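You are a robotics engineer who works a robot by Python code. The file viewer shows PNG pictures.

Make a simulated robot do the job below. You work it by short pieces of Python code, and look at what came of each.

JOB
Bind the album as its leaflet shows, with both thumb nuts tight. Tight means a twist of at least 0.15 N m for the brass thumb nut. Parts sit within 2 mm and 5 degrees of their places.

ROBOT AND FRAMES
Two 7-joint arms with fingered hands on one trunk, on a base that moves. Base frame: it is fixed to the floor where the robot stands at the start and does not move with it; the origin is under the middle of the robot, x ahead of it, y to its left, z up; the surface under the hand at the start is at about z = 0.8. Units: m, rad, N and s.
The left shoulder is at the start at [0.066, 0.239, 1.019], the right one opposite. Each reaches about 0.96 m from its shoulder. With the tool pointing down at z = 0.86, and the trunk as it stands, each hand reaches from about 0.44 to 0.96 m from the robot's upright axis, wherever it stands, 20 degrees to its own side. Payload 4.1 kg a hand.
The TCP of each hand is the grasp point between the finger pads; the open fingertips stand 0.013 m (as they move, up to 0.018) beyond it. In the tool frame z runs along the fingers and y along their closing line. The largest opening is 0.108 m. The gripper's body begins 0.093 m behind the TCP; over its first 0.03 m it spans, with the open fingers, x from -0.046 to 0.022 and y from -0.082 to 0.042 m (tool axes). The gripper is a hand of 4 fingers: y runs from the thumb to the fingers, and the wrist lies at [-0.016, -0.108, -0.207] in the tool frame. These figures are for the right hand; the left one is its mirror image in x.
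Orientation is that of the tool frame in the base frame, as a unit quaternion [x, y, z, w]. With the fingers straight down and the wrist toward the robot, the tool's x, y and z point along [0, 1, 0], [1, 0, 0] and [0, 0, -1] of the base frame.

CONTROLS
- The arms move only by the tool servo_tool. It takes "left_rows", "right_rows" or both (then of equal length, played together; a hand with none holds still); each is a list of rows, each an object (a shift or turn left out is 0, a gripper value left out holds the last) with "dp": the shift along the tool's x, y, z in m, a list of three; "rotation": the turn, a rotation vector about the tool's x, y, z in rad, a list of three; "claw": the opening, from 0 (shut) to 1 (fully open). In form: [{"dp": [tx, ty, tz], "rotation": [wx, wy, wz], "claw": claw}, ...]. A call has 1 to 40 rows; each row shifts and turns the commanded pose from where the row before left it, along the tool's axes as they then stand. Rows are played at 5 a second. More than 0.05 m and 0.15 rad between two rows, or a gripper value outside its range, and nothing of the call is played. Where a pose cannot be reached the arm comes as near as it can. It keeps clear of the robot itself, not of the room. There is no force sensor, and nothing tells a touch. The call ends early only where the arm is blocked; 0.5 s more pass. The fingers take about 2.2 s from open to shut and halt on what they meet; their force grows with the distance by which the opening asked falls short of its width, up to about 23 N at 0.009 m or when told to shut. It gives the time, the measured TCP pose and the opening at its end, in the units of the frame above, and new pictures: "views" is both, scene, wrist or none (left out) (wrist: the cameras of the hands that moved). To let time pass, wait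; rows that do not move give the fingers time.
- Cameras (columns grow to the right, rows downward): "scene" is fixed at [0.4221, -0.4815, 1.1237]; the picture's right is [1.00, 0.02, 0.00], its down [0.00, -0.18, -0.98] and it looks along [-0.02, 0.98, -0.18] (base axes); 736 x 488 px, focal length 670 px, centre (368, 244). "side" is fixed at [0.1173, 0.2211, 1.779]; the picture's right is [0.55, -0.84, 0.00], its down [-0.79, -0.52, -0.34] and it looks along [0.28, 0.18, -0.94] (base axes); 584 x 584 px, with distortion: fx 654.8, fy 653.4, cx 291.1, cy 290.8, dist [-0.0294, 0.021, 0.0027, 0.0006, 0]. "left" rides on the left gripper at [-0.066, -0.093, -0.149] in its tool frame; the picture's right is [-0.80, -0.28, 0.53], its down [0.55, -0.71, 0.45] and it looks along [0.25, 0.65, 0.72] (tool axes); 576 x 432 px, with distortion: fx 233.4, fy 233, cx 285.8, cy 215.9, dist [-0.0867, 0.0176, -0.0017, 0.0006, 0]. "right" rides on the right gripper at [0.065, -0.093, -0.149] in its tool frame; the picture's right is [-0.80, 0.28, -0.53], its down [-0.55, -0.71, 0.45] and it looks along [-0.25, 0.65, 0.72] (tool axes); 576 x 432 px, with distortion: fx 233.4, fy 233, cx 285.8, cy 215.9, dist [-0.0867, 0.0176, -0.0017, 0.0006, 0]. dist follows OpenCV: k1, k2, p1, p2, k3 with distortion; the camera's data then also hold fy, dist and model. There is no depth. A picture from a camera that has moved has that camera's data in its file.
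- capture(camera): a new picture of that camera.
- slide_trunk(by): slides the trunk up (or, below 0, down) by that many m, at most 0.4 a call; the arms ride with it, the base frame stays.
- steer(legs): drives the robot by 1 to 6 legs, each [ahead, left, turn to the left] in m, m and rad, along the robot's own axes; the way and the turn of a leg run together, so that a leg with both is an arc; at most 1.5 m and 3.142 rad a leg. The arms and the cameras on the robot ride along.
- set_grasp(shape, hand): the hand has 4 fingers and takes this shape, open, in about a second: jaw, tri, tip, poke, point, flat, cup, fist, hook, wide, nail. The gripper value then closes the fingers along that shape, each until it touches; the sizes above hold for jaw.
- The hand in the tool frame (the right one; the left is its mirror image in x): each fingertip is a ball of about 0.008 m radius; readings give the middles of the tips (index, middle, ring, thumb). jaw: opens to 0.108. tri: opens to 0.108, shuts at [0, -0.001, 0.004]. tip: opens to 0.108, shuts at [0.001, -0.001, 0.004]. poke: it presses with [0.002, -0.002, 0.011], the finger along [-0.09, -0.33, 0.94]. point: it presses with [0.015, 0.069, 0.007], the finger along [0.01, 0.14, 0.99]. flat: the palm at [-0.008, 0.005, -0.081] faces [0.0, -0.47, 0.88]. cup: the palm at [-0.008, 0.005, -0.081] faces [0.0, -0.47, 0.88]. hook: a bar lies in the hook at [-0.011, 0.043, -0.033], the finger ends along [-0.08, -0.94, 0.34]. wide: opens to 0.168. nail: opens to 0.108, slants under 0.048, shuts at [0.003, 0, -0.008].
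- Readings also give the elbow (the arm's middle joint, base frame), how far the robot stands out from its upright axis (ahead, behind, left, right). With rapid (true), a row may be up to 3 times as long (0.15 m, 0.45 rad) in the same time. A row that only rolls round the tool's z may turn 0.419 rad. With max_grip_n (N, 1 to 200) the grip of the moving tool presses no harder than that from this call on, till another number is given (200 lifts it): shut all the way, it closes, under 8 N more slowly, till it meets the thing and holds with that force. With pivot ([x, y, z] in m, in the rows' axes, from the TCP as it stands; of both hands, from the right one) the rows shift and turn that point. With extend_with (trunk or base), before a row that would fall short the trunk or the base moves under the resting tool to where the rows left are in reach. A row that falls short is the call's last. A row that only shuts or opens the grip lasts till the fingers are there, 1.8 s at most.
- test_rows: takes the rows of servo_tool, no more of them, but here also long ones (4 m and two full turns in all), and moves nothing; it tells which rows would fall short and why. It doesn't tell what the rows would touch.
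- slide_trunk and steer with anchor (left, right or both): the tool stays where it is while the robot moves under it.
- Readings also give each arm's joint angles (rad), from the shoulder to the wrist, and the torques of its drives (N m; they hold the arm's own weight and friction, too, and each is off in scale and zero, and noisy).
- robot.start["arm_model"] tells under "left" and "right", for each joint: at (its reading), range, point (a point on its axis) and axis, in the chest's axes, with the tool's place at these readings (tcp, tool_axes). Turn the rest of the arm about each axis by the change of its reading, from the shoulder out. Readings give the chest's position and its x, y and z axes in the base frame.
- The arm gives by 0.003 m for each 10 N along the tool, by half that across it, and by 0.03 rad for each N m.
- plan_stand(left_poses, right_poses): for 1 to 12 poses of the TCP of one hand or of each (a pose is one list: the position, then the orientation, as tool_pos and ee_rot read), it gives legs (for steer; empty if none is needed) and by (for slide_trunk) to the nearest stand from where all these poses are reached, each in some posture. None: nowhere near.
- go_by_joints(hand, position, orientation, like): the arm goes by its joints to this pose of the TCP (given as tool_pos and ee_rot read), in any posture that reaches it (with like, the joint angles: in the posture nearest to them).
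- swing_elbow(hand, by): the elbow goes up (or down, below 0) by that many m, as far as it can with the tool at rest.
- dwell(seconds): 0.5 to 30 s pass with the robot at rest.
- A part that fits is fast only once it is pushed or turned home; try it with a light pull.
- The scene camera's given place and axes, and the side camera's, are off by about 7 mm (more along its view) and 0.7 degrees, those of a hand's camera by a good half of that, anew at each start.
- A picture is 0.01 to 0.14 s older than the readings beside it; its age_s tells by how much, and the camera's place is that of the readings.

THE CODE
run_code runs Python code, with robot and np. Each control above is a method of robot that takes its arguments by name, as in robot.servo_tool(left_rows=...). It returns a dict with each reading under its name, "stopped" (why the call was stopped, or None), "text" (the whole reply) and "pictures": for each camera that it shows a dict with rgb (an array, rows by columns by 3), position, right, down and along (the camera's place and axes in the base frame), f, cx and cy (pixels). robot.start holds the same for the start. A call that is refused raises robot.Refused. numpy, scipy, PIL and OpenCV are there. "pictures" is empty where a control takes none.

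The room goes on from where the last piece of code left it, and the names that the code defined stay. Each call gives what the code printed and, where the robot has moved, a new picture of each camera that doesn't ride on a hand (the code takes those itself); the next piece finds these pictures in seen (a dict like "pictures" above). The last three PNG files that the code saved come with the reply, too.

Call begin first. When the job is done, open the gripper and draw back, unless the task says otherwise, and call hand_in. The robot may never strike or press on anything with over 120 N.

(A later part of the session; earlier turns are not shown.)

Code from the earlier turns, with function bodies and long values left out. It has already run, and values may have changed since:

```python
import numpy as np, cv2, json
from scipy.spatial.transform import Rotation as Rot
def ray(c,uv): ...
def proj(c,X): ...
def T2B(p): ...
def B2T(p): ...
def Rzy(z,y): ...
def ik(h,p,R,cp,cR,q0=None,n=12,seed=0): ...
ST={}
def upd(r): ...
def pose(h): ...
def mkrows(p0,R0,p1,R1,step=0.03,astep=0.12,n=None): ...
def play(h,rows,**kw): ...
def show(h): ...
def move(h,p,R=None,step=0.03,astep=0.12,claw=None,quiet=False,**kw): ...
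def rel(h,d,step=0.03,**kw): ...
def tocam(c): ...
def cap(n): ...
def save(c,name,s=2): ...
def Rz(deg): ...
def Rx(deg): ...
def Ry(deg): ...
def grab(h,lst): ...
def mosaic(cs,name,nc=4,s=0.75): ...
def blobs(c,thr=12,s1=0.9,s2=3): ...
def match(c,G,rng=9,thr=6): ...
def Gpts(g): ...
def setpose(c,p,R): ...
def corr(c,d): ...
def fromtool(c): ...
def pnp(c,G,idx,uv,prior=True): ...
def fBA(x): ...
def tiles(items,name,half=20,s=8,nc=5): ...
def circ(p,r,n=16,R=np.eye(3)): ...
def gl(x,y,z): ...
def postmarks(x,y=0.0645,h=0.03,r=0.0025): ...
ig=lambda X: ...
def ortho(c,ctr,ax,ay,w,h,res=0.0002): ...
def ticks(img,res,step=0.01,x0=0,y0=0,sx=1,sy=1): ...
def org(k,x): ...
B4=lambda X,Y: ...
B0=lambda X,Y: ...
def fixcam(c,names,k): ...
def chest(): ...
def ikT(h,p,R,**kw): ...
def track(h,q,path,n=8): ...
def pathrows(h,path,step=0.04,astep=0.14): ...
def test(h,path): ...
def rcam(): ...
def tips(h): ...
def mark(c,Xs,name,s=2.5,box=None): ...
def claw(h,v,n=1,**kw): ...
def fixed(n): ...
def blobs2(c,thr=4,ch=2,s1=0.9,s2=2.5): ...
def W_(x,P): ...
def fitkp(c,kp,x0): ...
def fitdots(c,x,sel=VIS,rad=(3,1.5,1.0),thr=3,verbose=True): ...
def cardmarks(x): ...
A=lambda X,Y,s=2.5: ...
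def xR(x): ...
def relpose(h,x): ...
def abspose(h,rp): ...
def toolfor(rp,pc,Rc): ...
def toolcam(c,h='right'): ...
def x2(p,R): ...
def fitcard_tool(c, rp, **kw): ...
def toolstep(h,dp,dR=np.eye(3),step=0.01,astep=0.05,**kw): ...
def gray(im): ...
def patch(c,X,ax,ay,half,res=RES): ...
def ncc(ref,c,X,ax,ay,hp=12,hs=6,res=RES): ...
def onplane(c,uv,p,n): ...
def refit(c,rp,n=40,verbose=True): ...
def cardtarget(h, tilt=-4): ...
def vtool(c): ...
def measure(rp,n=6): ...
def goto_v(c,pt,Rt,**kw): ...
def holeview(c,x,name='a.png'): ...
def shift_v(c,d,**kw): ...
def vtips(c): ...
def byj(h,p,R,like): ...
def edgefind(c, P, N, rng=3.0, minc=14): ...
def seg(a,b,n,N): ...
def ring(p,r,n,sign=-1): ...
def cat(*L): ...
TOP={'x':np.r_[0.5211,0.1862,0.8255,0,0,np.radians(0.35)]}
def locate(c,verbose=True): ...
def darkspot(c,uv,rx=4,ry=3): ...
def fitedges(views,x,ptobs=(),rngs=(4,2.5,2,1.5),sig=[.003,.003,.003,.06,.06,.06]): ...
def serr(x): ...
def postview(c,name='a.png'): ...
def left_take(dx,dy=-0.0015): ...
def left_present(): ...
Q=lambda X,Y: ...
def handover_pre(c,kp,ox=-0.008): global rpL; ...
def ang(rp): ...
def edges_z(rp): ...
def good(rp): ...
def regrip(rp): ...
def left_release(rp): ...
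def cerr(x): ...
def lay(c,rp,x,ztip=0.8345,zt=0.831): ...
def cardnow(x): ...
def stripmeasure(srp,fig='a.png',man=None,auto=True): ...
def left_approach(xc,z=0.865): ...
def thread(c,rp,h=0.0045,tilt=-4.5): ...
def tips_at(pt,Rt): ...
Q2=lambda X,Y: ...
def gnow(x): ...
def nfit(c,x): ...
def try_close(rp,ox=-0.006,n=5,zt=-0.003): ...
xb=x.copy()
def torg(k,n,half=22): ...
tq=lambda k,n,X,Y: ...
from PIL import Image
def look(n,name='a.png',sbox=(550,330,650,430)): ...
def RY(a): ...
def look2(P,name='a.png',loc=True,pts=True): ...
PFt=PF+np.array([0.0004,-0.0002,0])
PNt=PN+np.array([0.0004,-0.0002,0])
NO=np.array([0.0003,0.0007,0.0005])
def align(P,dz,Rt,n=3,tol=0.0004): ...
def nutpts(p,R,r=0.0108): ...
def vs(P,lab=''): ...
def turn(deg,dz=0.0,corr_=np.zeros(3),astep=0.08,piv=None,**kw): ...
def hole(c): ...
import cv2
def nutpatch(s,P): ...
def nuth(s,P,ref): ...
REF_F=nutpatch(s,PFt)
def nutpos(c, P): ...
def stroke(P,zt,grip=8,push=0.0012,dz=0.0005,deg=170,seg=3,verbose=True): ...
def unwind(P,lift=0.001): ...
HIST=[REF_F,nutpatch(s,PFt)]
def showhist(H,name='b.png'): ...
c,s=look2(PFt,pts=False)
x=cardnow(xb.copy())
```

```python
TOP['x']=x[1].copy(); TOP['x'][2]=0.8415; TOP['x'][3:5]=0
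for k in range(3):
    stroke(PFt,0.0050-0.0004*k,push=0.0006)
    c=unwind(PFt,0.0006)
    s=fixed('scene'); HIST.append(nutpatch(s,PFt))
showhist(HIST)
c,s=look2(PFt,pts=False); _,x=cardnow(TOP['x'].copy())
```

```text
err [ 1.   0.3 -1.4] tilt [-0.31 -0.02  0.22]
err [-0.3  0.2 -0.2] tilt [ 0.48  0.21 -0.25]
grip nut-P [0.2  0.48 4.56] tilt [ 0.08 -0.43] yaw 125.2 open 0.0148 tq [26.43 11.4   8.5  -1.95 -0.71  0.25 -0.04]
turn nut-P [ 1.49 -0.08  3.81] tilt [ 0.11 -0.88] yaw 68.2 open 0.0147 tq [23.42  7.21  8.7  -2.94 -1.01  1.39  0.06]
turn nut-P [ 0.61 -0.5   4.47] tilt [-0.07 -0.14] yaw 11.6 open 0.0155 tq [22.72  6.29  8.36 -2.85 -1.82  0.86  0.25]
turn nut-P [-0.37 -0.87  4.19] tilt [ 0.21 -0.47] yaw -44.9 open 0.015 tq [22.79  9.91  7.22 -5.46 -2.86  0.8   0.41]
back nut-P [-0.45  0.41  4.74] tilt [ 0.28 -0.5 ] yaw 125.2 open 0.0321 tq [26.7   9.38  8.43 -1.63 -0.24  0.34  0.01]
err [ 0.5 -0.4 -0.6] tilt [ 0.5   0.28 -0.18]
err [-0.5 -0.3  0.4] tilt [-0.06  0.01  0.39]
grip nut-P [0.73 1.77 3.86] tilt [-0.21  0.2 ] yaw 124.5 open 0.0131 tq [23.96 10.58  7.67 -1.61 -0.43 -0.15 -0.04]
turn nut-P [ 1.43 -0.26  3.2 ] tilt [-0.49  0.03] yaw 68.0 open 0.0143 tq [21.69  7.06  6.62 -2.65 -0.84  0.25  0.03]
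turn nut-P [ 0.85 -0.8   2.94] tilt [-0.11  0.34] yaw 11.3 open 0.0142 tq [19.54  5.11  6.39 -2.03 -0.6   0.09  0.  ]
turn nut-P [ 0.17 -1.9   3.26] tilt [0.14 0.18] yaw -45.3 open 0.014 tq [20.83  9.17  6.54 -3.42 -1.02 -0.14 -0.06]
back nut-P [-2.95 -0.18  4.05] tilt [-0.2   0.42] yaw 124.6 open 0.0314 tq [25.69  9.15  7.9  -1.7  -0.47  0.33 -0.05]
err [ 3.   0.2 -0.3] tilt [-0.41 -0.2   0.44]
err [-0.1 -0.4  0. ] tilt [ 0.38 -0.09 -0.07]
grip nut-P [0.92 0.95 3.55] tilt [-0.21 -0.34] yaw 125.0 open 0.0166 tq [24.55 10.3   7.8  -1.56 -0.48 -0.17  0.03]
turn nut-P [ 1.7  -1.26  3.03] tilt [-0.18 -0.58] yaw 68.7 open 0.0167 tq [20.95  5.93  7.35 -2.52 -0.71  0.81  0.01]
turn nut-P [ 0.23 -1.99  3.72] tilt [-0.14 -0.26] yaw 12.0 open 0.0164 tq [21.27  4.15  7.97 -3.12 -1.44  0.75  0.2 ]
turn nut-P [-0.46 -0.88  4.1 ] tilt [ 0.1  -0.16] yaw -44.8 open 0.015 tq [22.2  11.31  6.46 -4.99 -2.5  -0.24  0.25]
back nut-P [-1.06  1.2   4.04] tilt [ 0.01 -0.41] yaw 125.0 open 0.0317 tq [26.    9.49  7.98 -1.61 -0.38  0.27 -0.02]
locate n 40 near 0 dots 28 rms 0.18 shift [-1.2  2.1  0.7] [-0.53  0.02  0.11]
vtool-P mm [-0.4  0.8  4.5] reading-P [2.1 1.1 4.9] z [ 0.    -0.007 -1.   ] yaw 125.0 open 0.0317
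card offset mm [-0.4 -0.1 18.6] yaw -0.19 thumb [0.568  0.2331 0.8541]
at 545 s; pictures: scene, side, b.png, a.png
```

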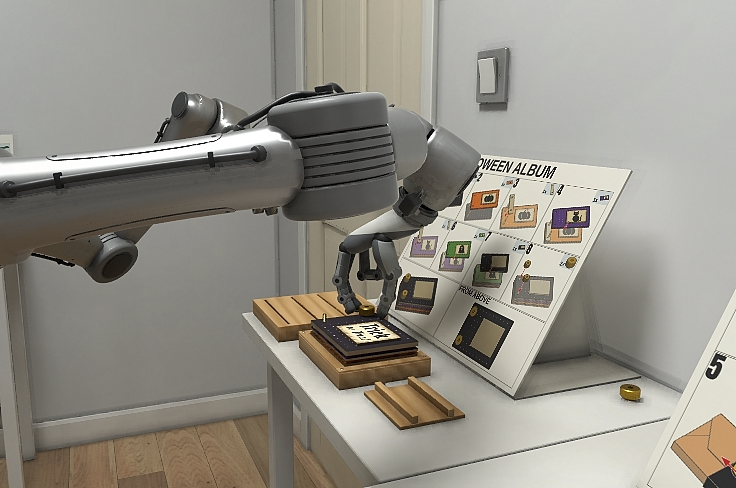

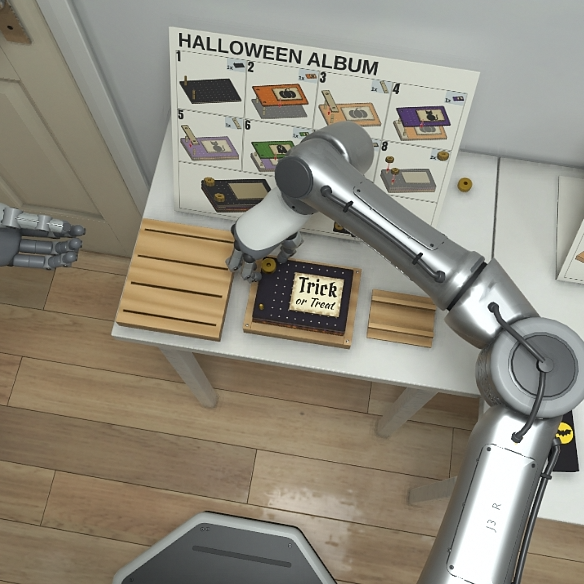

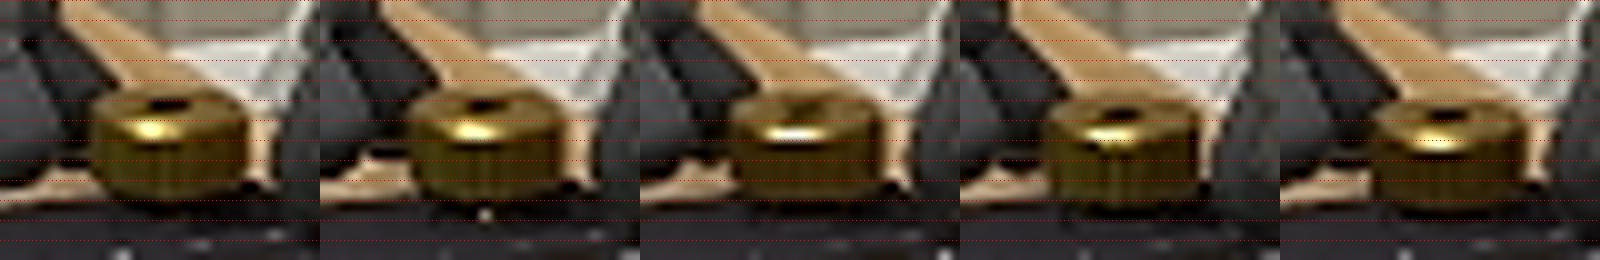

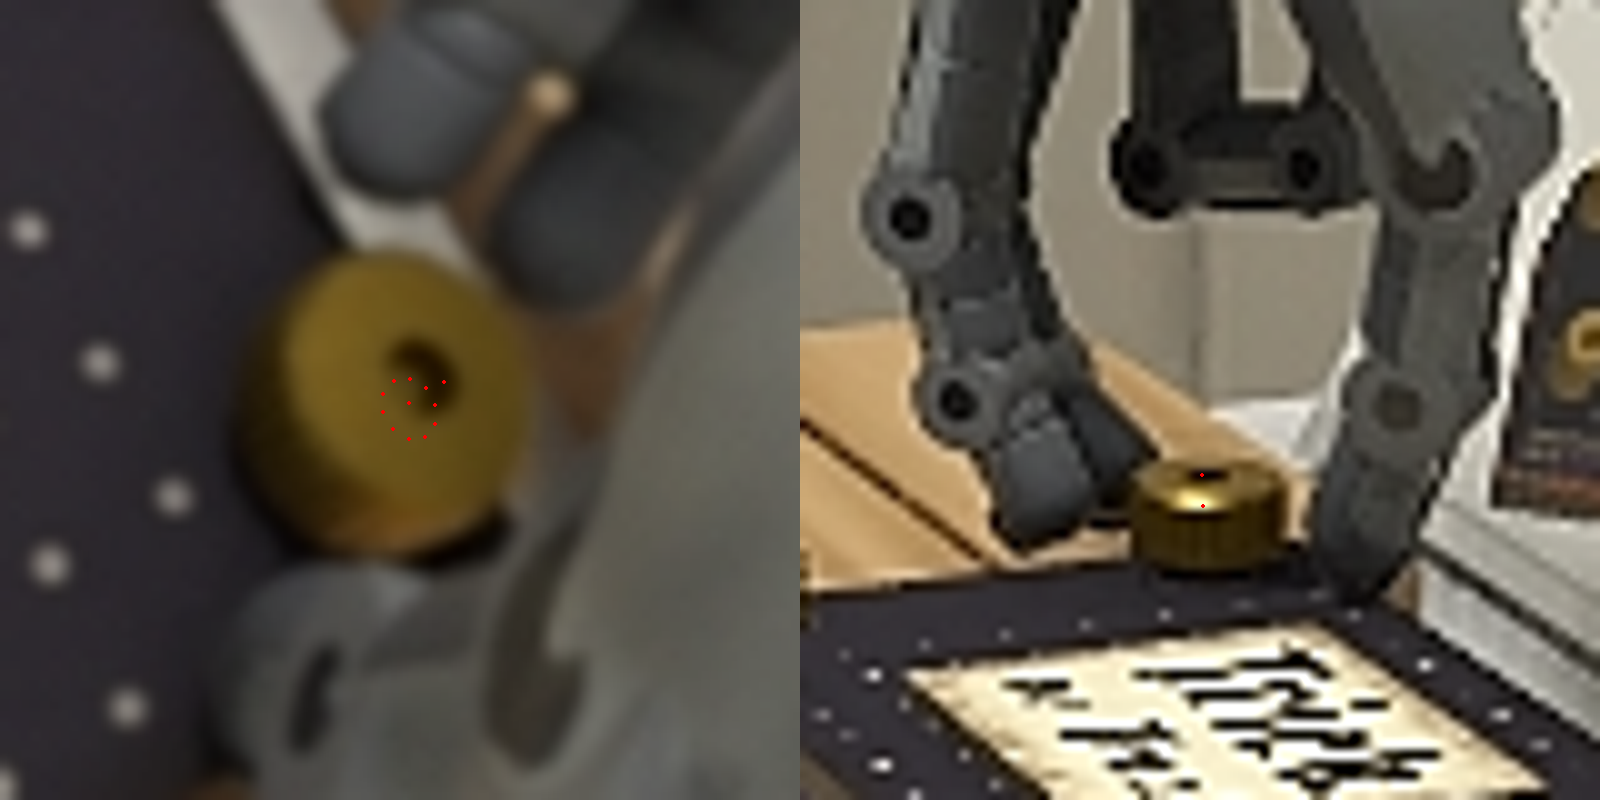

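```python
def vs(P,lab='',pr=True):
    t=TOP['x'];TOP['x']=None
    c=locate(rcam(),False);TOP['x']=t
    p,R=vtool(c);nc=p+R@NO
    pr_,Rr=pose('right')
    if pr: print(lab,'v',((nc-P)*1e3).round(1),'rd',((pr_+Rr@NO-P)*1e3).round(1),'yaw',round(np.degrees(np.arctan2(R[1,1],R[0,1])),1),'op',ST['right_opening'],'tq',np.round(ST['right_joint torques'],2))
    return c,p,R
def align(P,dz,Rt,n=3,tol=0.0005,pr=True):
    for i in range(n):
        c,x=None,None
        c=rcam()
        t=TOP['x'];TOP['x']=None;c1=locate(c,False);TOP['x']=t
        p,R=vtool(c1)
        e=(P+[0,0,dz]-Rt@np.array([NO[0],NO[1],0]))-p
        if pr: print('  err',(e*1e3).round(1),'tilt',np.degrees(Rot.from_matrix(Rt@R.T).as_rotvec()).round(2))
        if np.linalg.norm(e[:2])<tol and abs(e[2])<0.0005: break
        toolstep('right',R.T@e,R.T@Rt,step=0.003)
# how good is the leaflet-only fix at this yaw?
c0=rcam()
t=TOP['x'];TOP['x']=None;c1=locate(c0);TOP['x']=x.copy();c2=locate(c0)
print(vtool(c0)[0],vtool(c1)[0],vtool(c2)[0])
Image.fromarray(c0['rgb']).resize((1152,864),Image.LANCZOS).save('r.png')
print(robot.start['arm_model']['right'])
```

```text
locate n 13 near 0 dots 0 rms 0.16 shift [0.9 1.4 0.1] [0.04 0.06 0.  ]
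locate n 41 near 0 dots 29 rms 0.07 shift [-1.   1.8  0.6] [-0.4   0.09  0.09]
[0.5536 0.2503 0.8563] [0.5545 0.2519 0.8566] [0.5538 0.2517 0.8566]
{'at': [2.07747, 0.5496, -1.0938, 1.34949, -1.7099, 1.74777, -1.91114], 'range': [[-1.15192, 2.96706], [-0.40143, 2.56563], [-2.56563, 2.56563], [0.03491, 2.51327], [-2.86234, 2.86234], [-2.00713, 2.00713], [-3.00197, 3.00197]], 'point': [[0.067, -0.1681, 0.0001], [0.0859, -0.2322, 0.0309], [0.1831, -0.2435, 0.0911], [0.4087, -0.2392, 0.239], [0.4513, -0.1511, 0.2898], [0.4372, 0.0788, 0.3295], [0.4705, 0.079, 0.2858]], 'axis': [[-0.0009, -0.9561, 0.2932], [0.4878, -0.2564, -0.8345], [0.8457, -0.0984, 0.5245], [-0.5328, -0.2138, 0.8188], [0.1548, 0.9266, 0.3426], [-0.7501, 0.336, -0.5696], [0.6057, 0.0031, -0.7957]], 'slides': [False, False, False, False, False, False, False], 'tcp': [0.5464, 0.0958, 0.1232], 'tool_axes': [[0.0, 1.0, 0.0039], [1.0, 0.0, 0.0048], [0.0048, 0.0039, -1.0]]}
at 545 s; pictures: r.png
```

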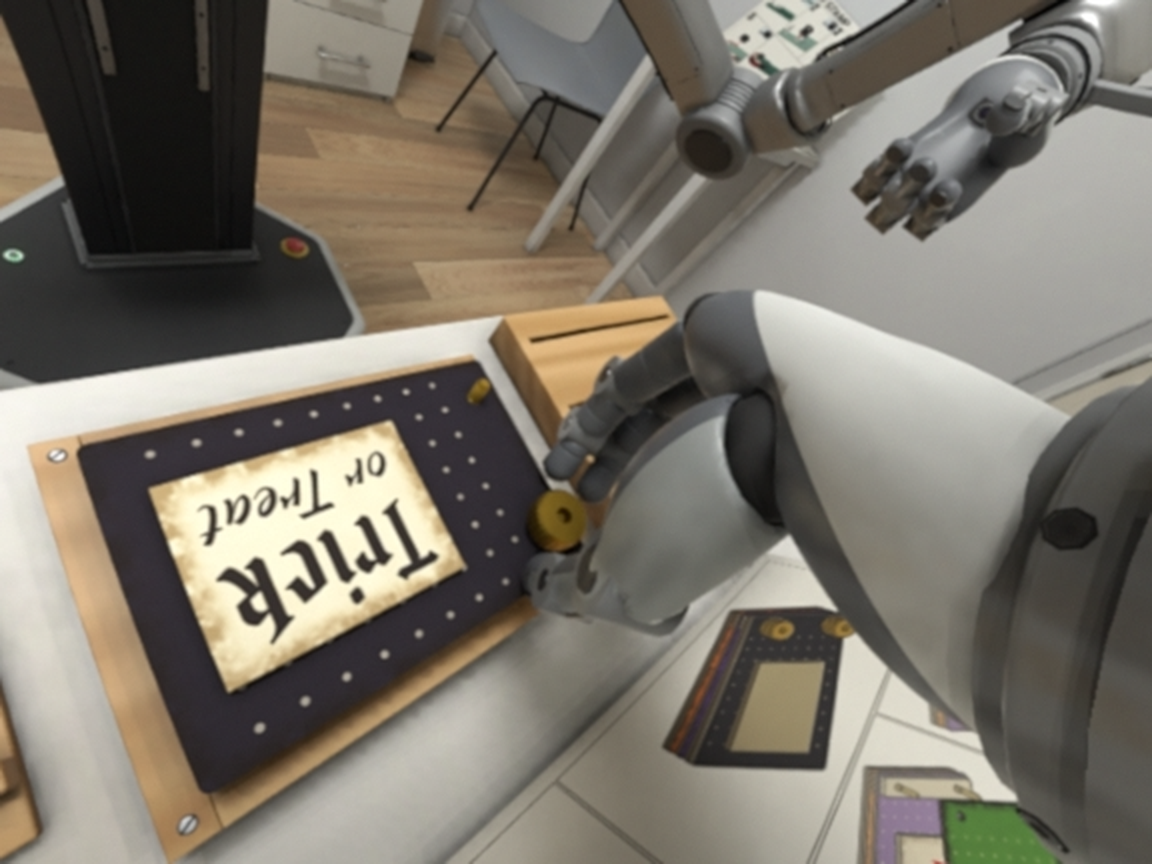

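```python
TOP['x']=x.copy(); TOP['x'][2]=0.8415; TOP['x'][3:5]=0
def vs(P,lab='',pr=True):
    c=locate(rcam(),False)
    p,R=vtool(c);nc=p+R@NO
    if pr: print(lab,'v',((nc-P)*1e3).round(1),'yaw',round(np.degrees(np.arctan2(R[1,1],R[0,1])),1),'op',ST['right_opening'],'tq',np.round(ST['right_joint torques'],2),'tipx',(np.array(ST['right_fingertips'])[[0,1,3],0]*1e3).round(1))
    return c,p,R
def align(P,dz,Rt,n=3,tol=0.0005,pr=True):
    for i in range(n):
        c=locate(rcam(),False);p,R=vtool(c)
        e=(P+[0,0,dz]-Rt@np.array([NO[0],NO[1],0]))-p
        if pr: print('  err',(e*1e3).round(1),'tilt',np.degrees(Rot.from_matrix(Rt@R.T).as_rotvec()).round(2))
        if np.linalg.norm(e[:2])<tol and abs(e[2])<0.0005: break
        toolstep('right',R.T@e*(1 if i==0 else 0.6),R.T@Rt if i==0 else np.eye(3),step=0.003)
LOG=[];FR=[]
def stroke(P,zt,grip=8,dz=0.0003,deg=170,seg=4,tag='',astep=0.1):
    align(P,zt,RY(125),n=2,tol=0.0006)
    if grip: claw('right',0.0,3,max_grip_n=grip)
    c,p,R=vs(P,'grip'); FR.clear(); FR.append(c)
    for k in range(seg):
        r=turn(deg/seg,dz/seg,astep=astep)
        c,p,R=vs(P,'turn'); FR.append(c)
        LOG.append((tag,k,np.array(ST['right_joint angles']),np.array(ST['right_joint torques']),np.array(ST['right_fingertips'])))
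        if r.get('stopped'): break
    return c
def unwind(P,lift=0.004):
    claw('right',0.29,4)
    toolstep('right',np.array([0,0,-lift]),step=0.002)
    p,R=pose('right'); yaw=np.degrees(np.arctan2(R[1,1],R[0,1]))
    turn(yaw-125,0,astep=0.14)
    c,p,R=vs(P,'back')
    return c
for k in range(2):
    stroke(PFt,0.0040-0.0003*k,tag='F%d'%k)
    c=unwind(PFt)
    s=fixed('scene'); HIST.append(nutpatch(s,PFt))
showhist(HIST)
c,s=look2(PFt,pts=False); _,x=cardnow(TOP['x'].copy())
```

```text
err [ 1.1 -1.2 -0.7] tilt [ 0.25 -0.07 -0.05]
  err [-0.3  0.1 -0.5] tilt [ 0.17  0.4  -0.06]
grip v [1.5 0.  4. ] yaw 125.1 op 0.0183 tq [24.99  8.93  7.45 -1.39 -0.12 -0.03 -0.01] tipx [ 9.1 -9.3  0.5]
turn v [ 3.1 -0.9  3.4] yaw 82.8 op 0.0162 tq [22.56  5.52  8.26 -1.1  -0.1   0.85  0.2 ] tipx [ 10.  -10.9  -0.1]
turn v [ 3.4 -3.7  3.2] yaw 40.5 op 0.0156 tq [20.01  0.04  8.63 -1.85 -0.86  2.29  0.35] tipx [  9.  -10.3   0.1]
turn v [ 0.3 -2.9  3.5] yaw -2.1 op 0.0145 tq [21.33  4.65  7.96 -3.81 -1.92  0.89  0.36] tipx [ 8.4 -8.8  0. ]
turn v [-1.1 -2.   2.9] yaw -44.5 op 0.0166 tq [22.7  11.1   6.68 -5.99 -3.17  0.16  0.43] tipx [ 8.4 -9.4 -0.1]
back v [ 0.7 -0.3  5.7] yaw 125.2 op 0.031 tq [26.54 10.01  8.56 -1.63 -0.15  0.26 -0.03] tipx [ 9.8 -8.6 -2.5]
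  err [-0.7  0.3 -2.5] tilt [-0.2  -0.02 -0.17]
  err [-0.3 -0.5 -0.7] tilt [ 0.02  0.01 -0.16]
grip v [ 0.8 -0.6  4.1] yaw 125.1 op 0.0143 tq [24.78  8.57  7.53 -1.35 -0.27  0.24  0.  ] tipx [10.6 -8.4  0.3]
turn v [ 1.  -0.3  3.4] yaw 82.2 op 0.0094 tq [24.54  8.27  8.63 -2.88 -1.05  1.04 -0.03] tipx [ 8.9 -9.  -0.5]
turn v [ 1.  -0.9  3.9] yaw 39.9 op 0.0058 tq [21.87  6.84  7.69 -3.29 -1.19  0.69  0.08] tipx [10.3 -8.5 -0.5]
turn v [-0.2 -0.7  4.3] yaw -2.6 op 0.0052 tq [21.14  8.25  7.19 -3.73 -1.71 -0.32  0.09] tipx [10.1 -9.8 -0.5]
turn v [-0.4 -0.6  4.5] yaw -45.2 op 0.0032 tq [20.93 11.13  5.82 -5.2  -2.36 -0.24  0.27] tipx [10.4 -9.4  0.1]
back v [-0.2 -0.8  7.7] yaw 124.9 op 0.0317 tq [26.44  9.45  8.32 -1.7  -0.26  0.31  0.01] tipx [ 9.6 -8.8 -1.6]
locate n 43 near 0 dots 29 rms 0.13 shift [0.5 1.1 1.6] [-0.06 -0.03 -0.18]
vtool-P mm [ 0.4 -1.2  8.2] reading-P [ 1.1 -0.3  8.5] z [-0.002 -0.004 -1.   ] yaw 124.9 open 0.0317
card offset mm [-0.3  0.  18.4] yaw 0.13 thumb [0.5699 0.2307 0.8571]
at 581 s; pictures: scene, side, b.png, a.png
```

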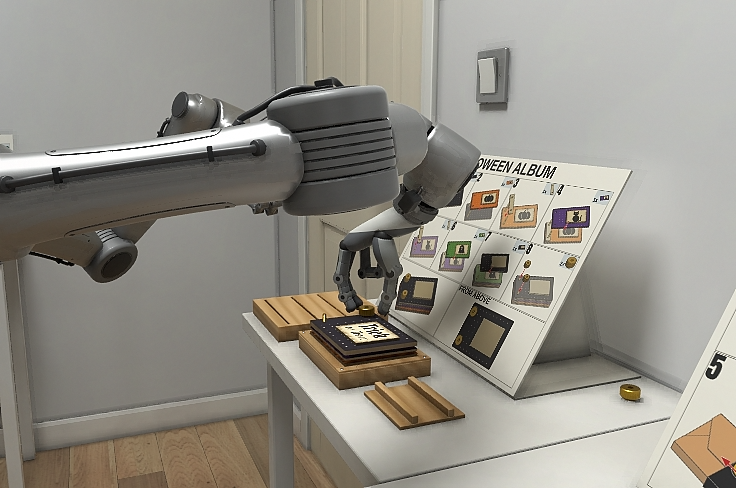

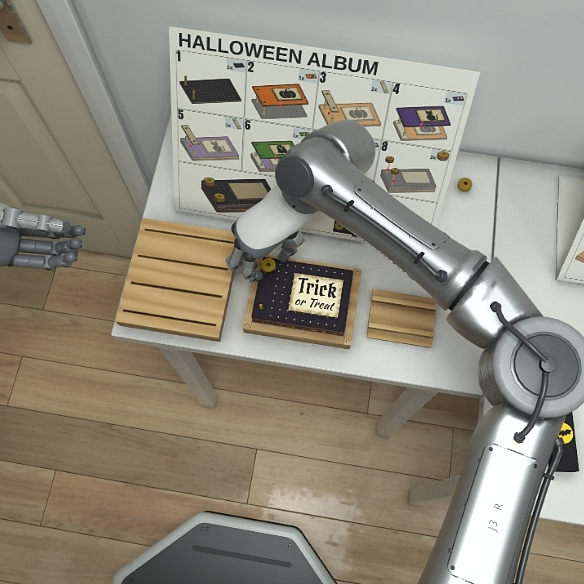

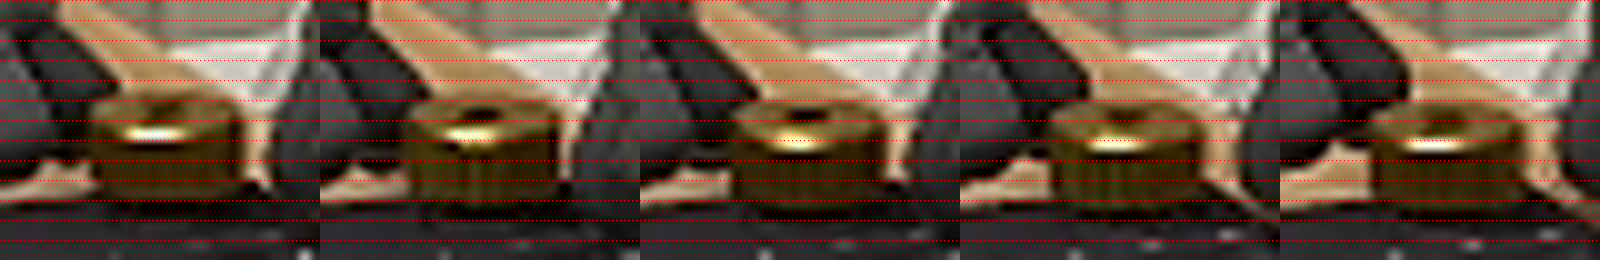

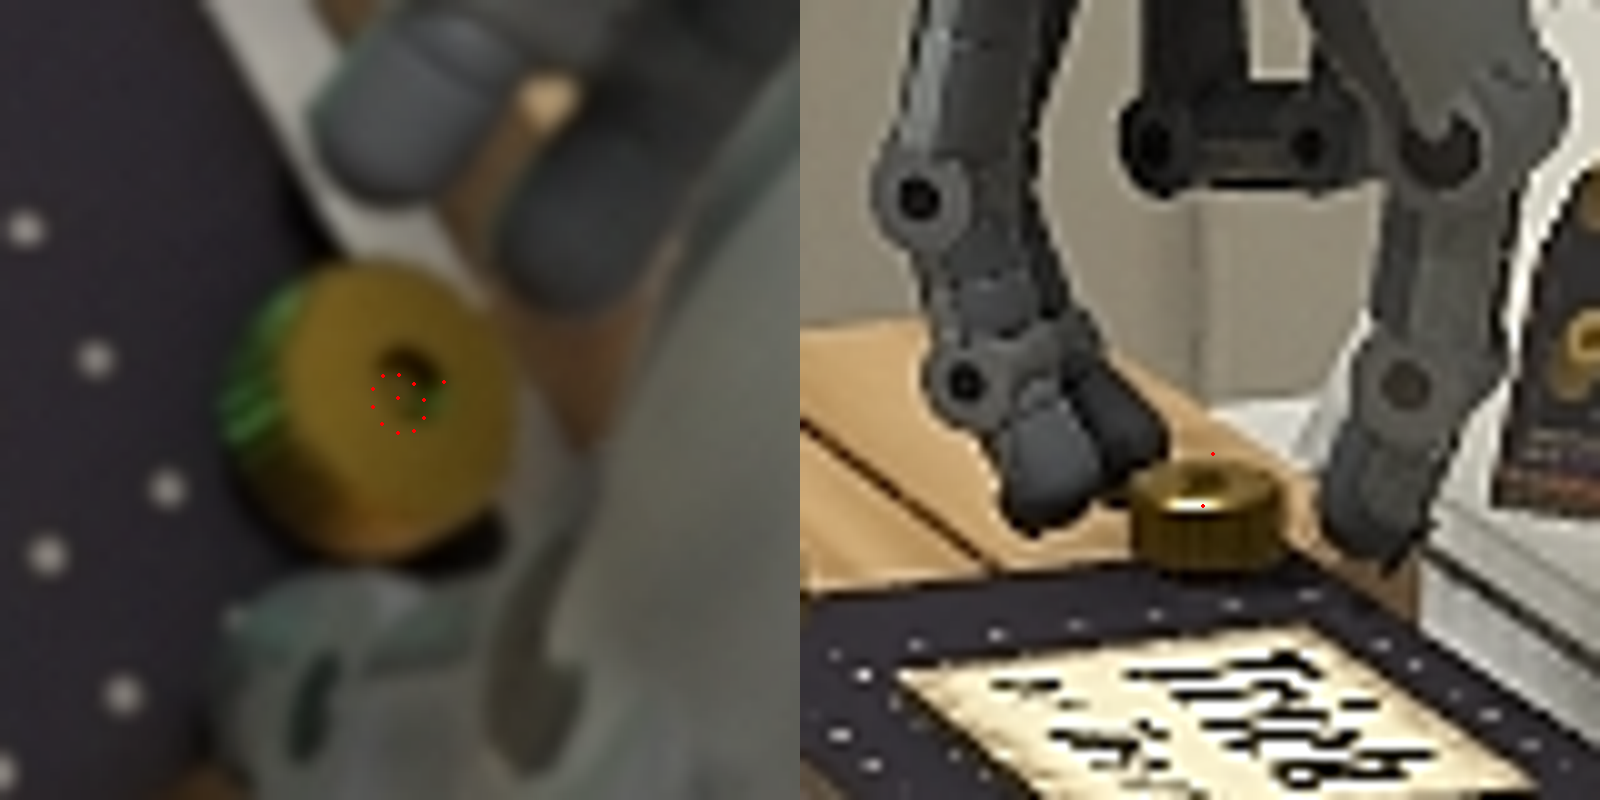

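```python
ims=[np.array(Image.fromarray(f['rgb']).crop((245,225,315,295)).resize((320,320),Image.BICUBIC)) for f in FR]
Image.fromarray(np.hstack(ims)).save('a.png')
for L in LOG: print(L[0],L[1],(L[4][[0,1,3]]*1e3).round(1).tolist())
AM=robot.start['arm_model']['right']
def jacT(q):
    # Jacobian in the tool frame (rows: joints; cols: force xyz, moment xyz about the TCP)
    Rm=np.eye(3);t=np.zeros(3);ax=[];pt=[]
    for i in range(7):
        a=Rm@np.array(AM['axis'][i]);o=Rm@np.array(AM['point'][i])+t;ax.append(a);pt.append(o)
        Q=Rot.from_rotvec(a/np.linalg.norm(a)*(q[i]-AM['at'][i])).as_matrix();Rm=Q@Rm;t=Q@(t-o)+o
    tcp=Rm@np.array(AM['tcp'])+t;Rt=Rm@np.array(AM['tool_axes']).T
    return np.array([np.r_[Rt.T@np.cross(a,tcp-o),Rt.T@a] for a,o in zip(ax,pt)])
for L in LOG[:4]: print(jacT(L[2]).round(2))
```

```text
F0 0 [[10.0, 19.5, 2.7], [-10.9, 12.5, 3.9], [-0.1, -14.9, 3.5]]
F0 1 [[9.0, 17.5, 3.9], [-10.3, 10.3, 5.2], [0.1, -15.9, 3.4]]
F0 2 [[8.4, 15.8, 3.3], [-8.8, 8.4, 2.5], [0.0, -13.1, 2.9]]
F0 3 [[8.4, 15.8, 3.3], [-9.4, 8.9, 3.1], [-0.1, -14.1, 2.0]]
F1 0 [[8.9, 11.8, 4.5], [-9.0, 8.8, 3.2], [-0.5, -12.5, 3.2]]
F1 1 [[10.3, 10.6, 5.1], [-8.5, 9.5, 3.2], [-0.5, -12.5, 3.2]]
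F1 2 [[10.1, 9.9, 5.1], [-9.8, 9.0, 3.6], [-0.5, -12.5, 3.2]]
F1 3 [[10.4, 11.0, 5.0], [-9.4, 7.8, 3.2], [0.1, -12.5, 3.6]]
[[-0.08  0.18 -0.54 -0.13 -0.95 -0.29]
 [-0.32 -0.43 -0.2  -0.24 -0.26  0.94]
 [ 0.04  0.32 -0.43 -0.89 -0.32 -0.32]
 [ 0.46  0.07  0.13  0.22  0.31 -0.92]
 [ 0.18  0.04  0.02 -0.23  0.94  0.26]
 [-0.08  0.2  -0.1  -0.93 -0.29  0.22]
 [ 0.04  0.01 -0.01 -0.    0.6   0.8 ]]
[[ 0.05  0.19 -0.53 -0.73 -0.61 -0.29]
 [-0.47 -0.07 -0.23 -0.45  0.12  0.88]
 [ 0.33  0.24 -0.39 -0.81  0.35 -0.47]
 [ 0.41 -0.3   0.19  0.57  0.29 -0.77]
 [ 0.02 -0.08  0.08  0.48  0.65  0.59]
 [ 0.22  0.06 -0.05 -0.32  0.76 -0.57]
 [ 0.04  0.01 -0.01 -0.    0.6   0.8 ]]
[[ 0.17  0.1  -0.53 -0.96  0.04 -0.29]
 [-0.38  0.26 -0.24 -0.25  0.42  0.87]
 [ 0.41 -0.08 -0.33 -0.23  0.85 -0.48]
 [ 0.05 -0.45  0.2   0.57 -0.28 -0.77]
 [-0.09 -0.11  0.13  0.81  0.01  0.59]
 [ 0.21 -0.09  0.03  0.39  0.73 -0.55]
 [ 0.04  0.01 -0.01 -0.    0.6   0.8 ]]
[[ 0.19 -0.04 -0.53 -0.68  0.67 -0.3 ]
 [-0.09  0.43 -0.25  0.13  0.51  0.85]
 [ 0.24 -0.37 -0.23  0.57  0.66 -0.49]
 [-0.25 -0.27  0.19  0.13 -0.66 -0.74]
 [-0.18 -0.07  0.12  0.62 -0.53  0.58]
 [ 0.14 -0.17  0.08  0.78  0.5  -0.38]
 [ 0.04  0.01 -0.01 -0.    0.6   0.8 ]]
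at 581 s; pictures: a.png
```

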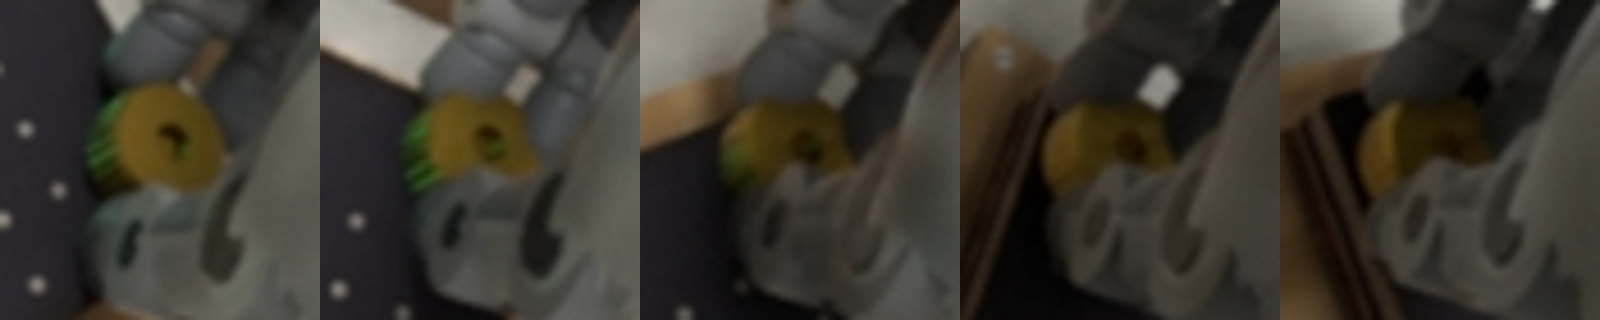

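```python
move('right',PFt+[0,0,0.035],RY(125),step=0.01)
VW=[]
for P_,yw in [(PFt+[0.005,0.03,0.035],125),(PFt+[-0.0,0.045,0.03],70),(PFt+[0.03,-0.02,0.035],0),(PFt+[0.01,-0.04,0.03],-35)]:
    move('right',P_,RY(yw),astep=0.12,quiet=True)
    c=locate(rcam()); VW.append(c)
s=fixed('scene')
it=[(c,proj(c,[PFt])[0],proj(c,np.vstack([circ(PFt+[0,0,0.0025],0.011,16),PFt+[0,0,0.0025]]))) for c in VW]
tiles(it,'a.png',half=22,s=9,nc=4)
u=proj(s,[PFt])[0].astype(int)
mark(s,np.vstack([PFt+[0,0,0.0025],PFt-[0,0,0.0105],PNt,PNt-[0,0,0.0105]]),'b.png',s=14,box=(u[0]-55,u[1]-20,u[0]+25,u[1]+25));
```

```text
right at [0.554  0.2513 0.8856] err mm [-0.2  0.4 -1.4] deg [ 0.12 -0.1   0.18]
locate n 51 near 0 dots 30 rms 0.12 shift [-0.3  1.7  0.6] [-0.16 -0.11 -0.13]
locate n 36 near 0 dots 21 rms 0.17 shift [ 1.  -0.3 -0.1] [ 0.01 -0.26 -0.14]
locate n 141 near 0 dots 26 rms 0.06 shift [ 0.2 -1.1  1.2] [-0.09 -0.27 -0.03]
locate n 96 near 0 dots 24 rms 0.08 shift [-1.2 -1.   1.2] [-0.07 -0.14 -0.04]
at 589 s; pictures: scene, side, a.png, b.png
```

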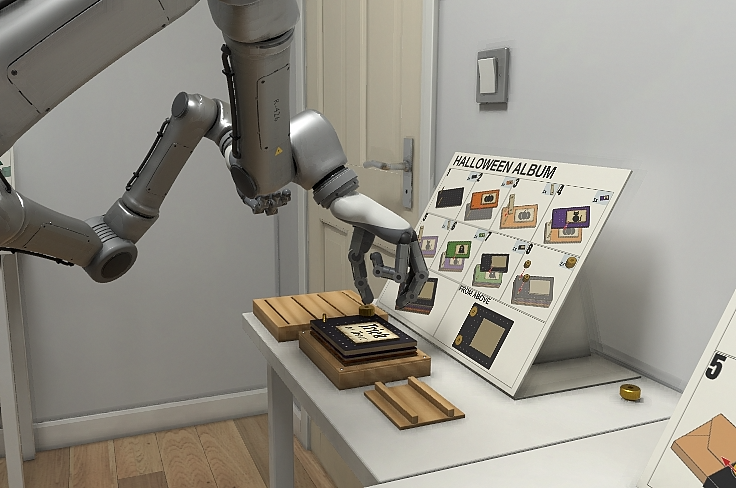

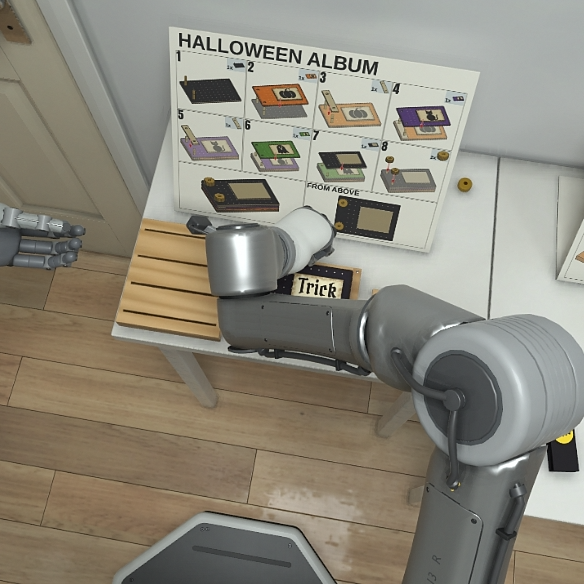

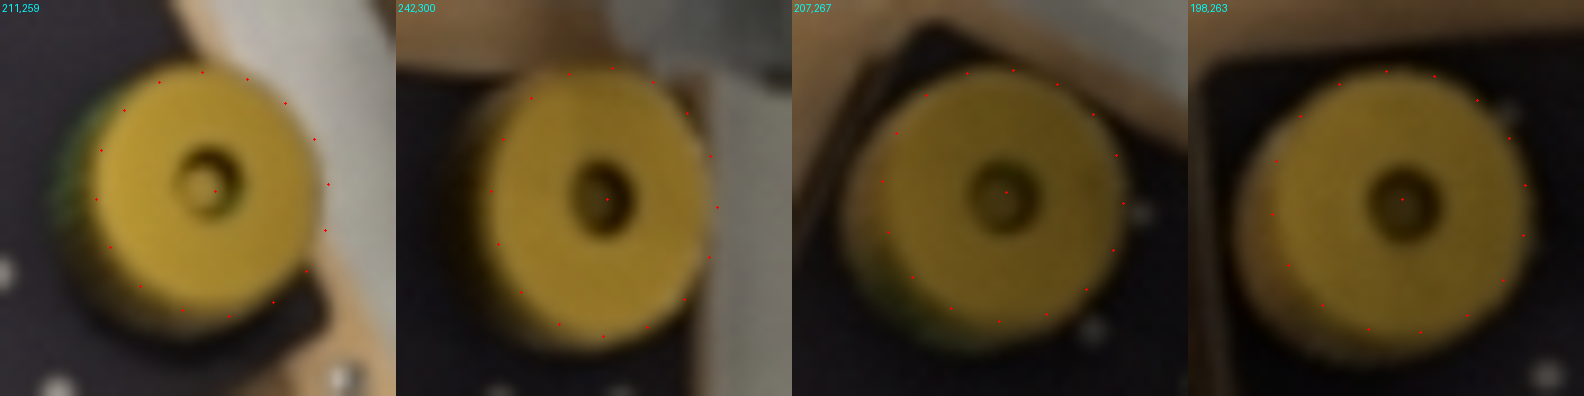

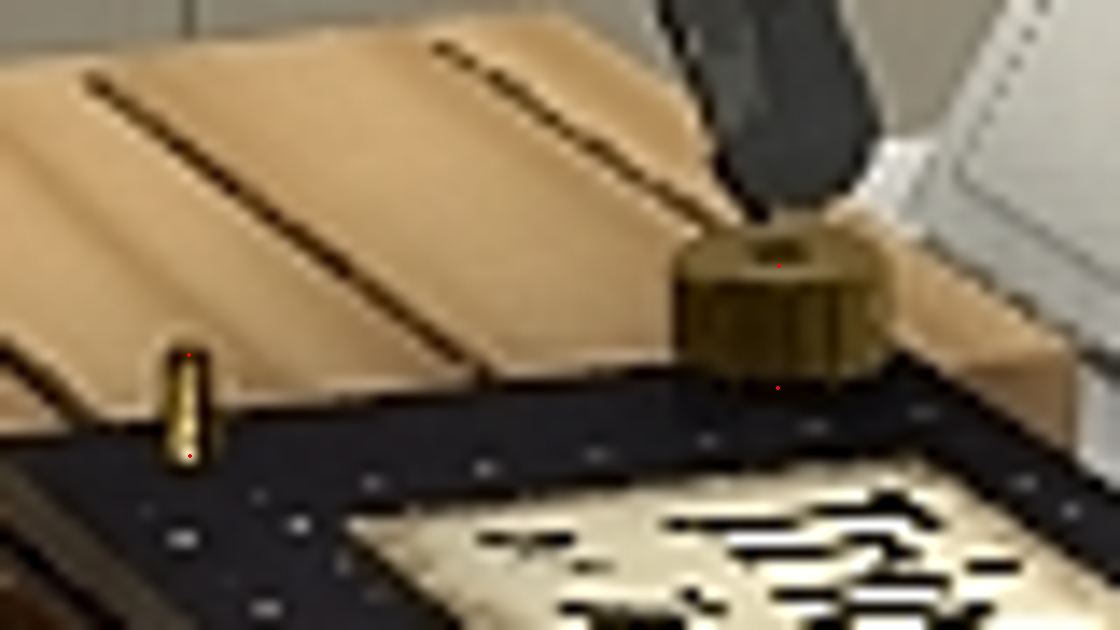

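```python
move('right',PFt+[0,0,0.035],RY(20),astep=0.12,quiet=True)
move('right',PFt+[0,0,0.030],RY(120),astep=0.12,quiet=True)
claw('right',0.245,3)
align(PFt,0.018,RY(120),n=2)
align(PFt,0.0065,RY(120),n=2)
vs(PFt,'start')
for k in range(6):
    toolstep('right',np.array([0,0,0.001]),step=0.0005)
    c,p,R=vs(PFt,'dn%d'%k); print('     tipz',(np.array(ST['right_fingertips'])[[0,1,3],2]*1e3).round(1))
c,s=look2(PFt,pts=False)
```

```text
err [  2.5  -0.9 -10.3] tilt [ 0.06  0.03 -0.09]
  err [ 0.  -0.  -0.1] tilt [ 0.09 -0.01 -0.11]
  err [  0.   -0.  -11.6] tilt [ 0.09 -0.02 -0.11]
  err [ 0.3  0.6 -0.5] tilt [ 0.04  0.01 -0.11]
start v [0.4 0.4 5.7] yaw 120.1 op 0.0283 tq [26.23 10.21  8.72 -1.53 -0.24  0.44  0.06] tipx [  9.1 -10.3  -1.1]
dn0 v [0.2 0.1 5.1] yaw 120.1 op 0.0283 tq [25.36  9.98  9.01 -1.66 -0.27  0.27 -0.05] tipx [  9.1 -10.3  -1.1]
     tipz [3.6 3.2 2.3]
dn1 v [0.2 0.3 4.1] yaw 120.1 op 0.0283 tq [26.02  9.65  8.51 -1.53 -0.26  0.38  0.  ] tipx [  9.1 -10.3  -1.1]
     tipz [3.6 3.2 2.3]
dn2 v [0.4 0.8 3.2] yaw 120.1 op 0.0283 tq [24.7   8.89  8.23 -1.92 -0.55  0.4  -0.11] tipx [  9.1 -10.3  -1.1]
     tipz [3.6 3.2 2.3]
dn3 v [0.2 0.3 3.7] yaw 120.1 op 0.0264 tq [22.9   9.07  7.27 -1.63 -0.54 -0.05 -0.07] tipx [  9.1 -10.3  -1.1]
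     tipz [3.6 3.2 2.3]
dn4 v [0.5 0.2 3.3] yaw 120.1 op 0.0275 tq [23.13  8.06  6.95 -1.79 -0.67  0.33 -0.12] tipx [  9.1 -10.3  -1.1]
     tipz [3.6 3.2 2.3]
dn5 v [0.5 0.2 3.2] yaw 120.0 op 0.0289 tq [22.1   9.94  6.77 -1.54 -0.73  0.18 -0.14] tipx [  9.1 -10.3  -1.1]
     tipz [3.6 3.2 2.3]
locate n 41 near 0 dots 29 rms 0.14 shift [ 1.   1.5 -0.5] [-0.1  -0.2  -0.12]
vtool-P mm [ 1.1 -0.3  3.7] reading-P [2.1 0.9 3.3] z [-0.002  0.002 -1.   ] yaw 120.0 open 0.0289
at 603 s; pictures: scene, side, a.png
```

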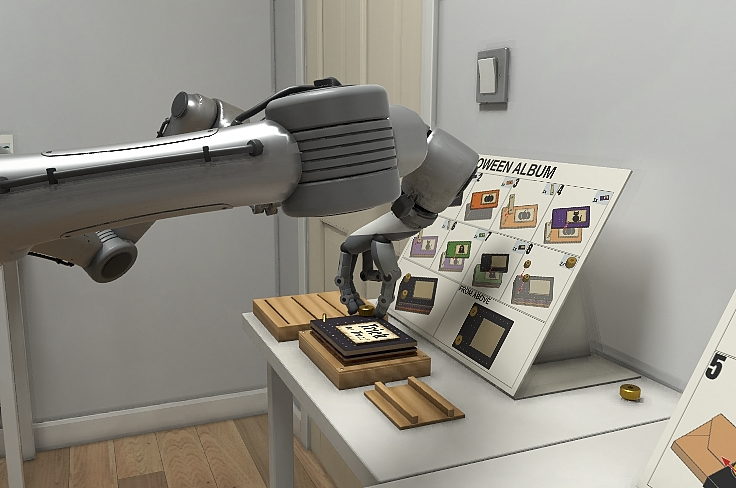

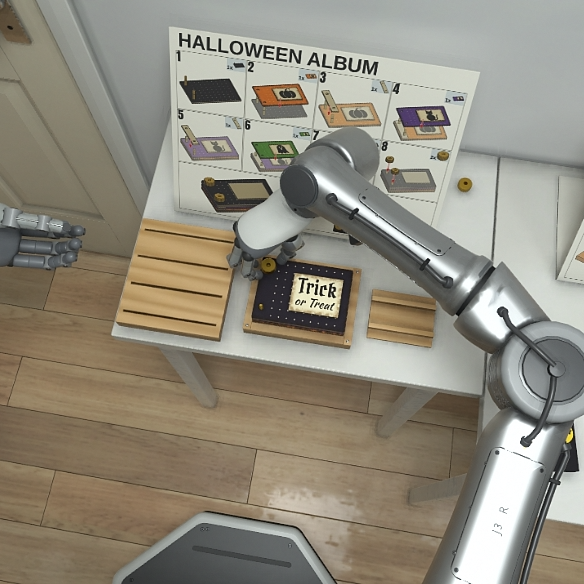

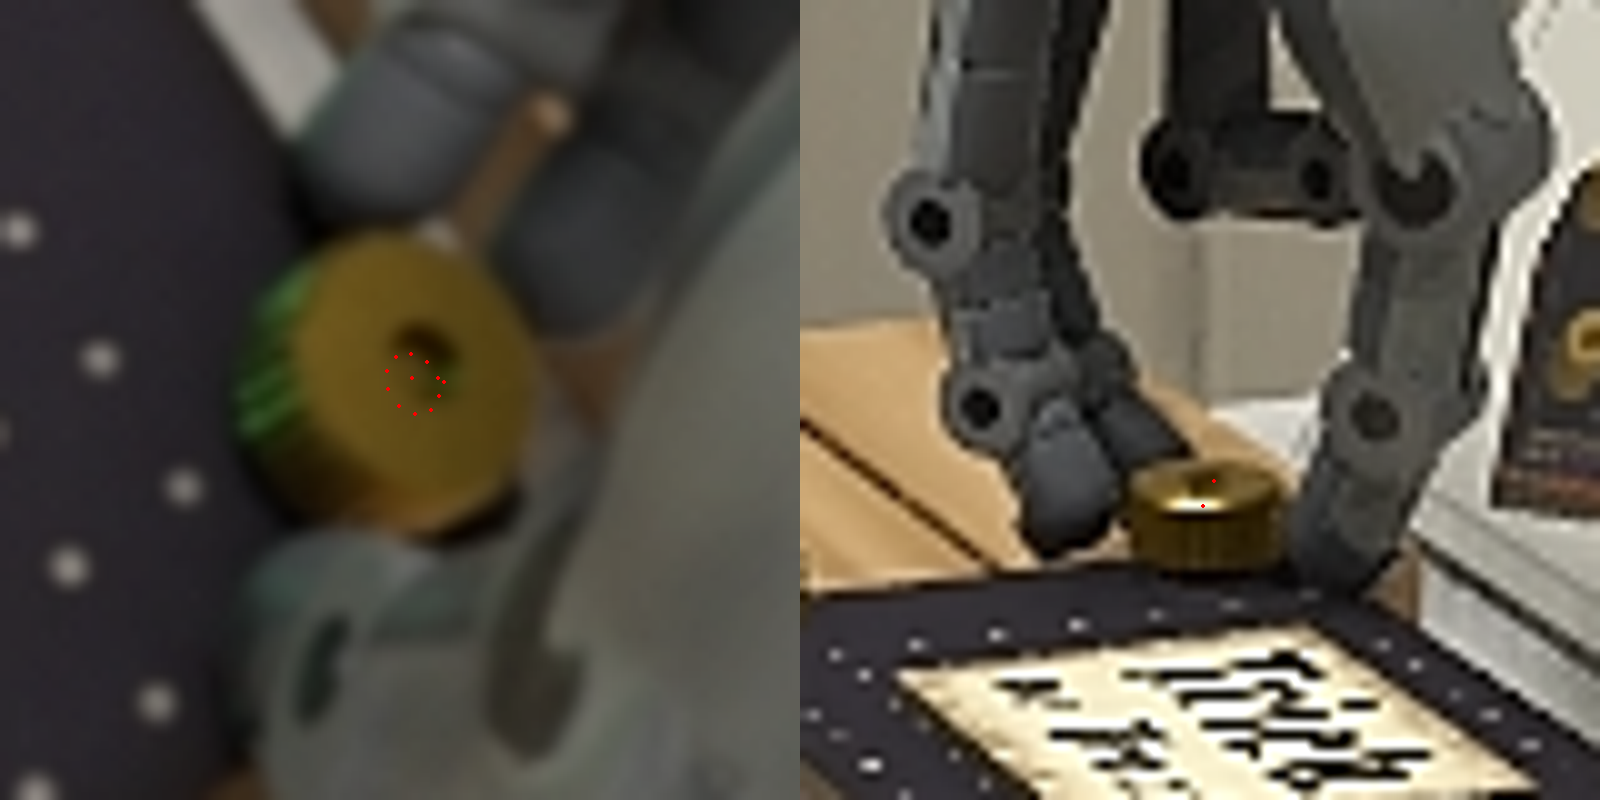

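```python
shift_v(c,[-0.0008,0.0004,0.0018],step=0.001)
def sc(P,s=None,S=10):
    s=s or fixed('scene');u=proj(s,[P])[0].astype(int)
    return np.array(Image.fromarray(s['rgb']).crop((u[0]-26,u[1]-26,u[0]+27,u[1]+14)).resize((53*S,40*S),Image.BICUBIC))
def hc(c): return np.array(Image.fromarray(c['rgb']).crop((245,230,325,290)).resize((530,400),Image.BICUBIC))
T1=[];T2=[]
c,p,R=vs(PFt,'open');T1.append(sc(PFt));T2.append(hc(c))
for g in (8,16):
    claw('right',0.0,4,max_grip_n=g)
    c,p,R=vs(PFt,'g%d'%g);T1.append(sc(PFt));T2.append(hc(c)); print((np.array(ST['right_fingertips'])[[0,1,3]]*1e3).round(1).tolist())
Image.fromarray(np.vstack([np.hstack(T1),np.hstack(T2)])).save('a.png')
```

```text
open v [-0.3  0.8  3.8] yaw 120.1 op 0.0255 tq [23.55  8.45  7.21 -1.57 -0.43  0.27 -0.04] tipx [ 9.1 -9.7 -1. ]
g8 v [-0.4  0.7  3.9] yaw 119.9 op 0.0122 tq [23.67  8.23  7.46 -1.17 -0.2   0.2  -0.04] tipx [ 9.7 -9.6 -0.2]
[[9.7, 14.4, 4.8], [-9.6, 13.0, 4.2], [-0.2, -17.2, 3.6]]
g16 v [-0.3  0.4  3.8] yaw 120.0 op 0.0114 tq [23.41  7.52  7.78 -1.31 -0.07  0.38 -0.07] tipx [ 9.7 -9.8  0.1]
[[9.7, 14.4, 4.8], [-9.8, 12.7, 4.2], [0.1, -16.5, 2.8]]
at 607 s; pictures: scene, side, a.png
```

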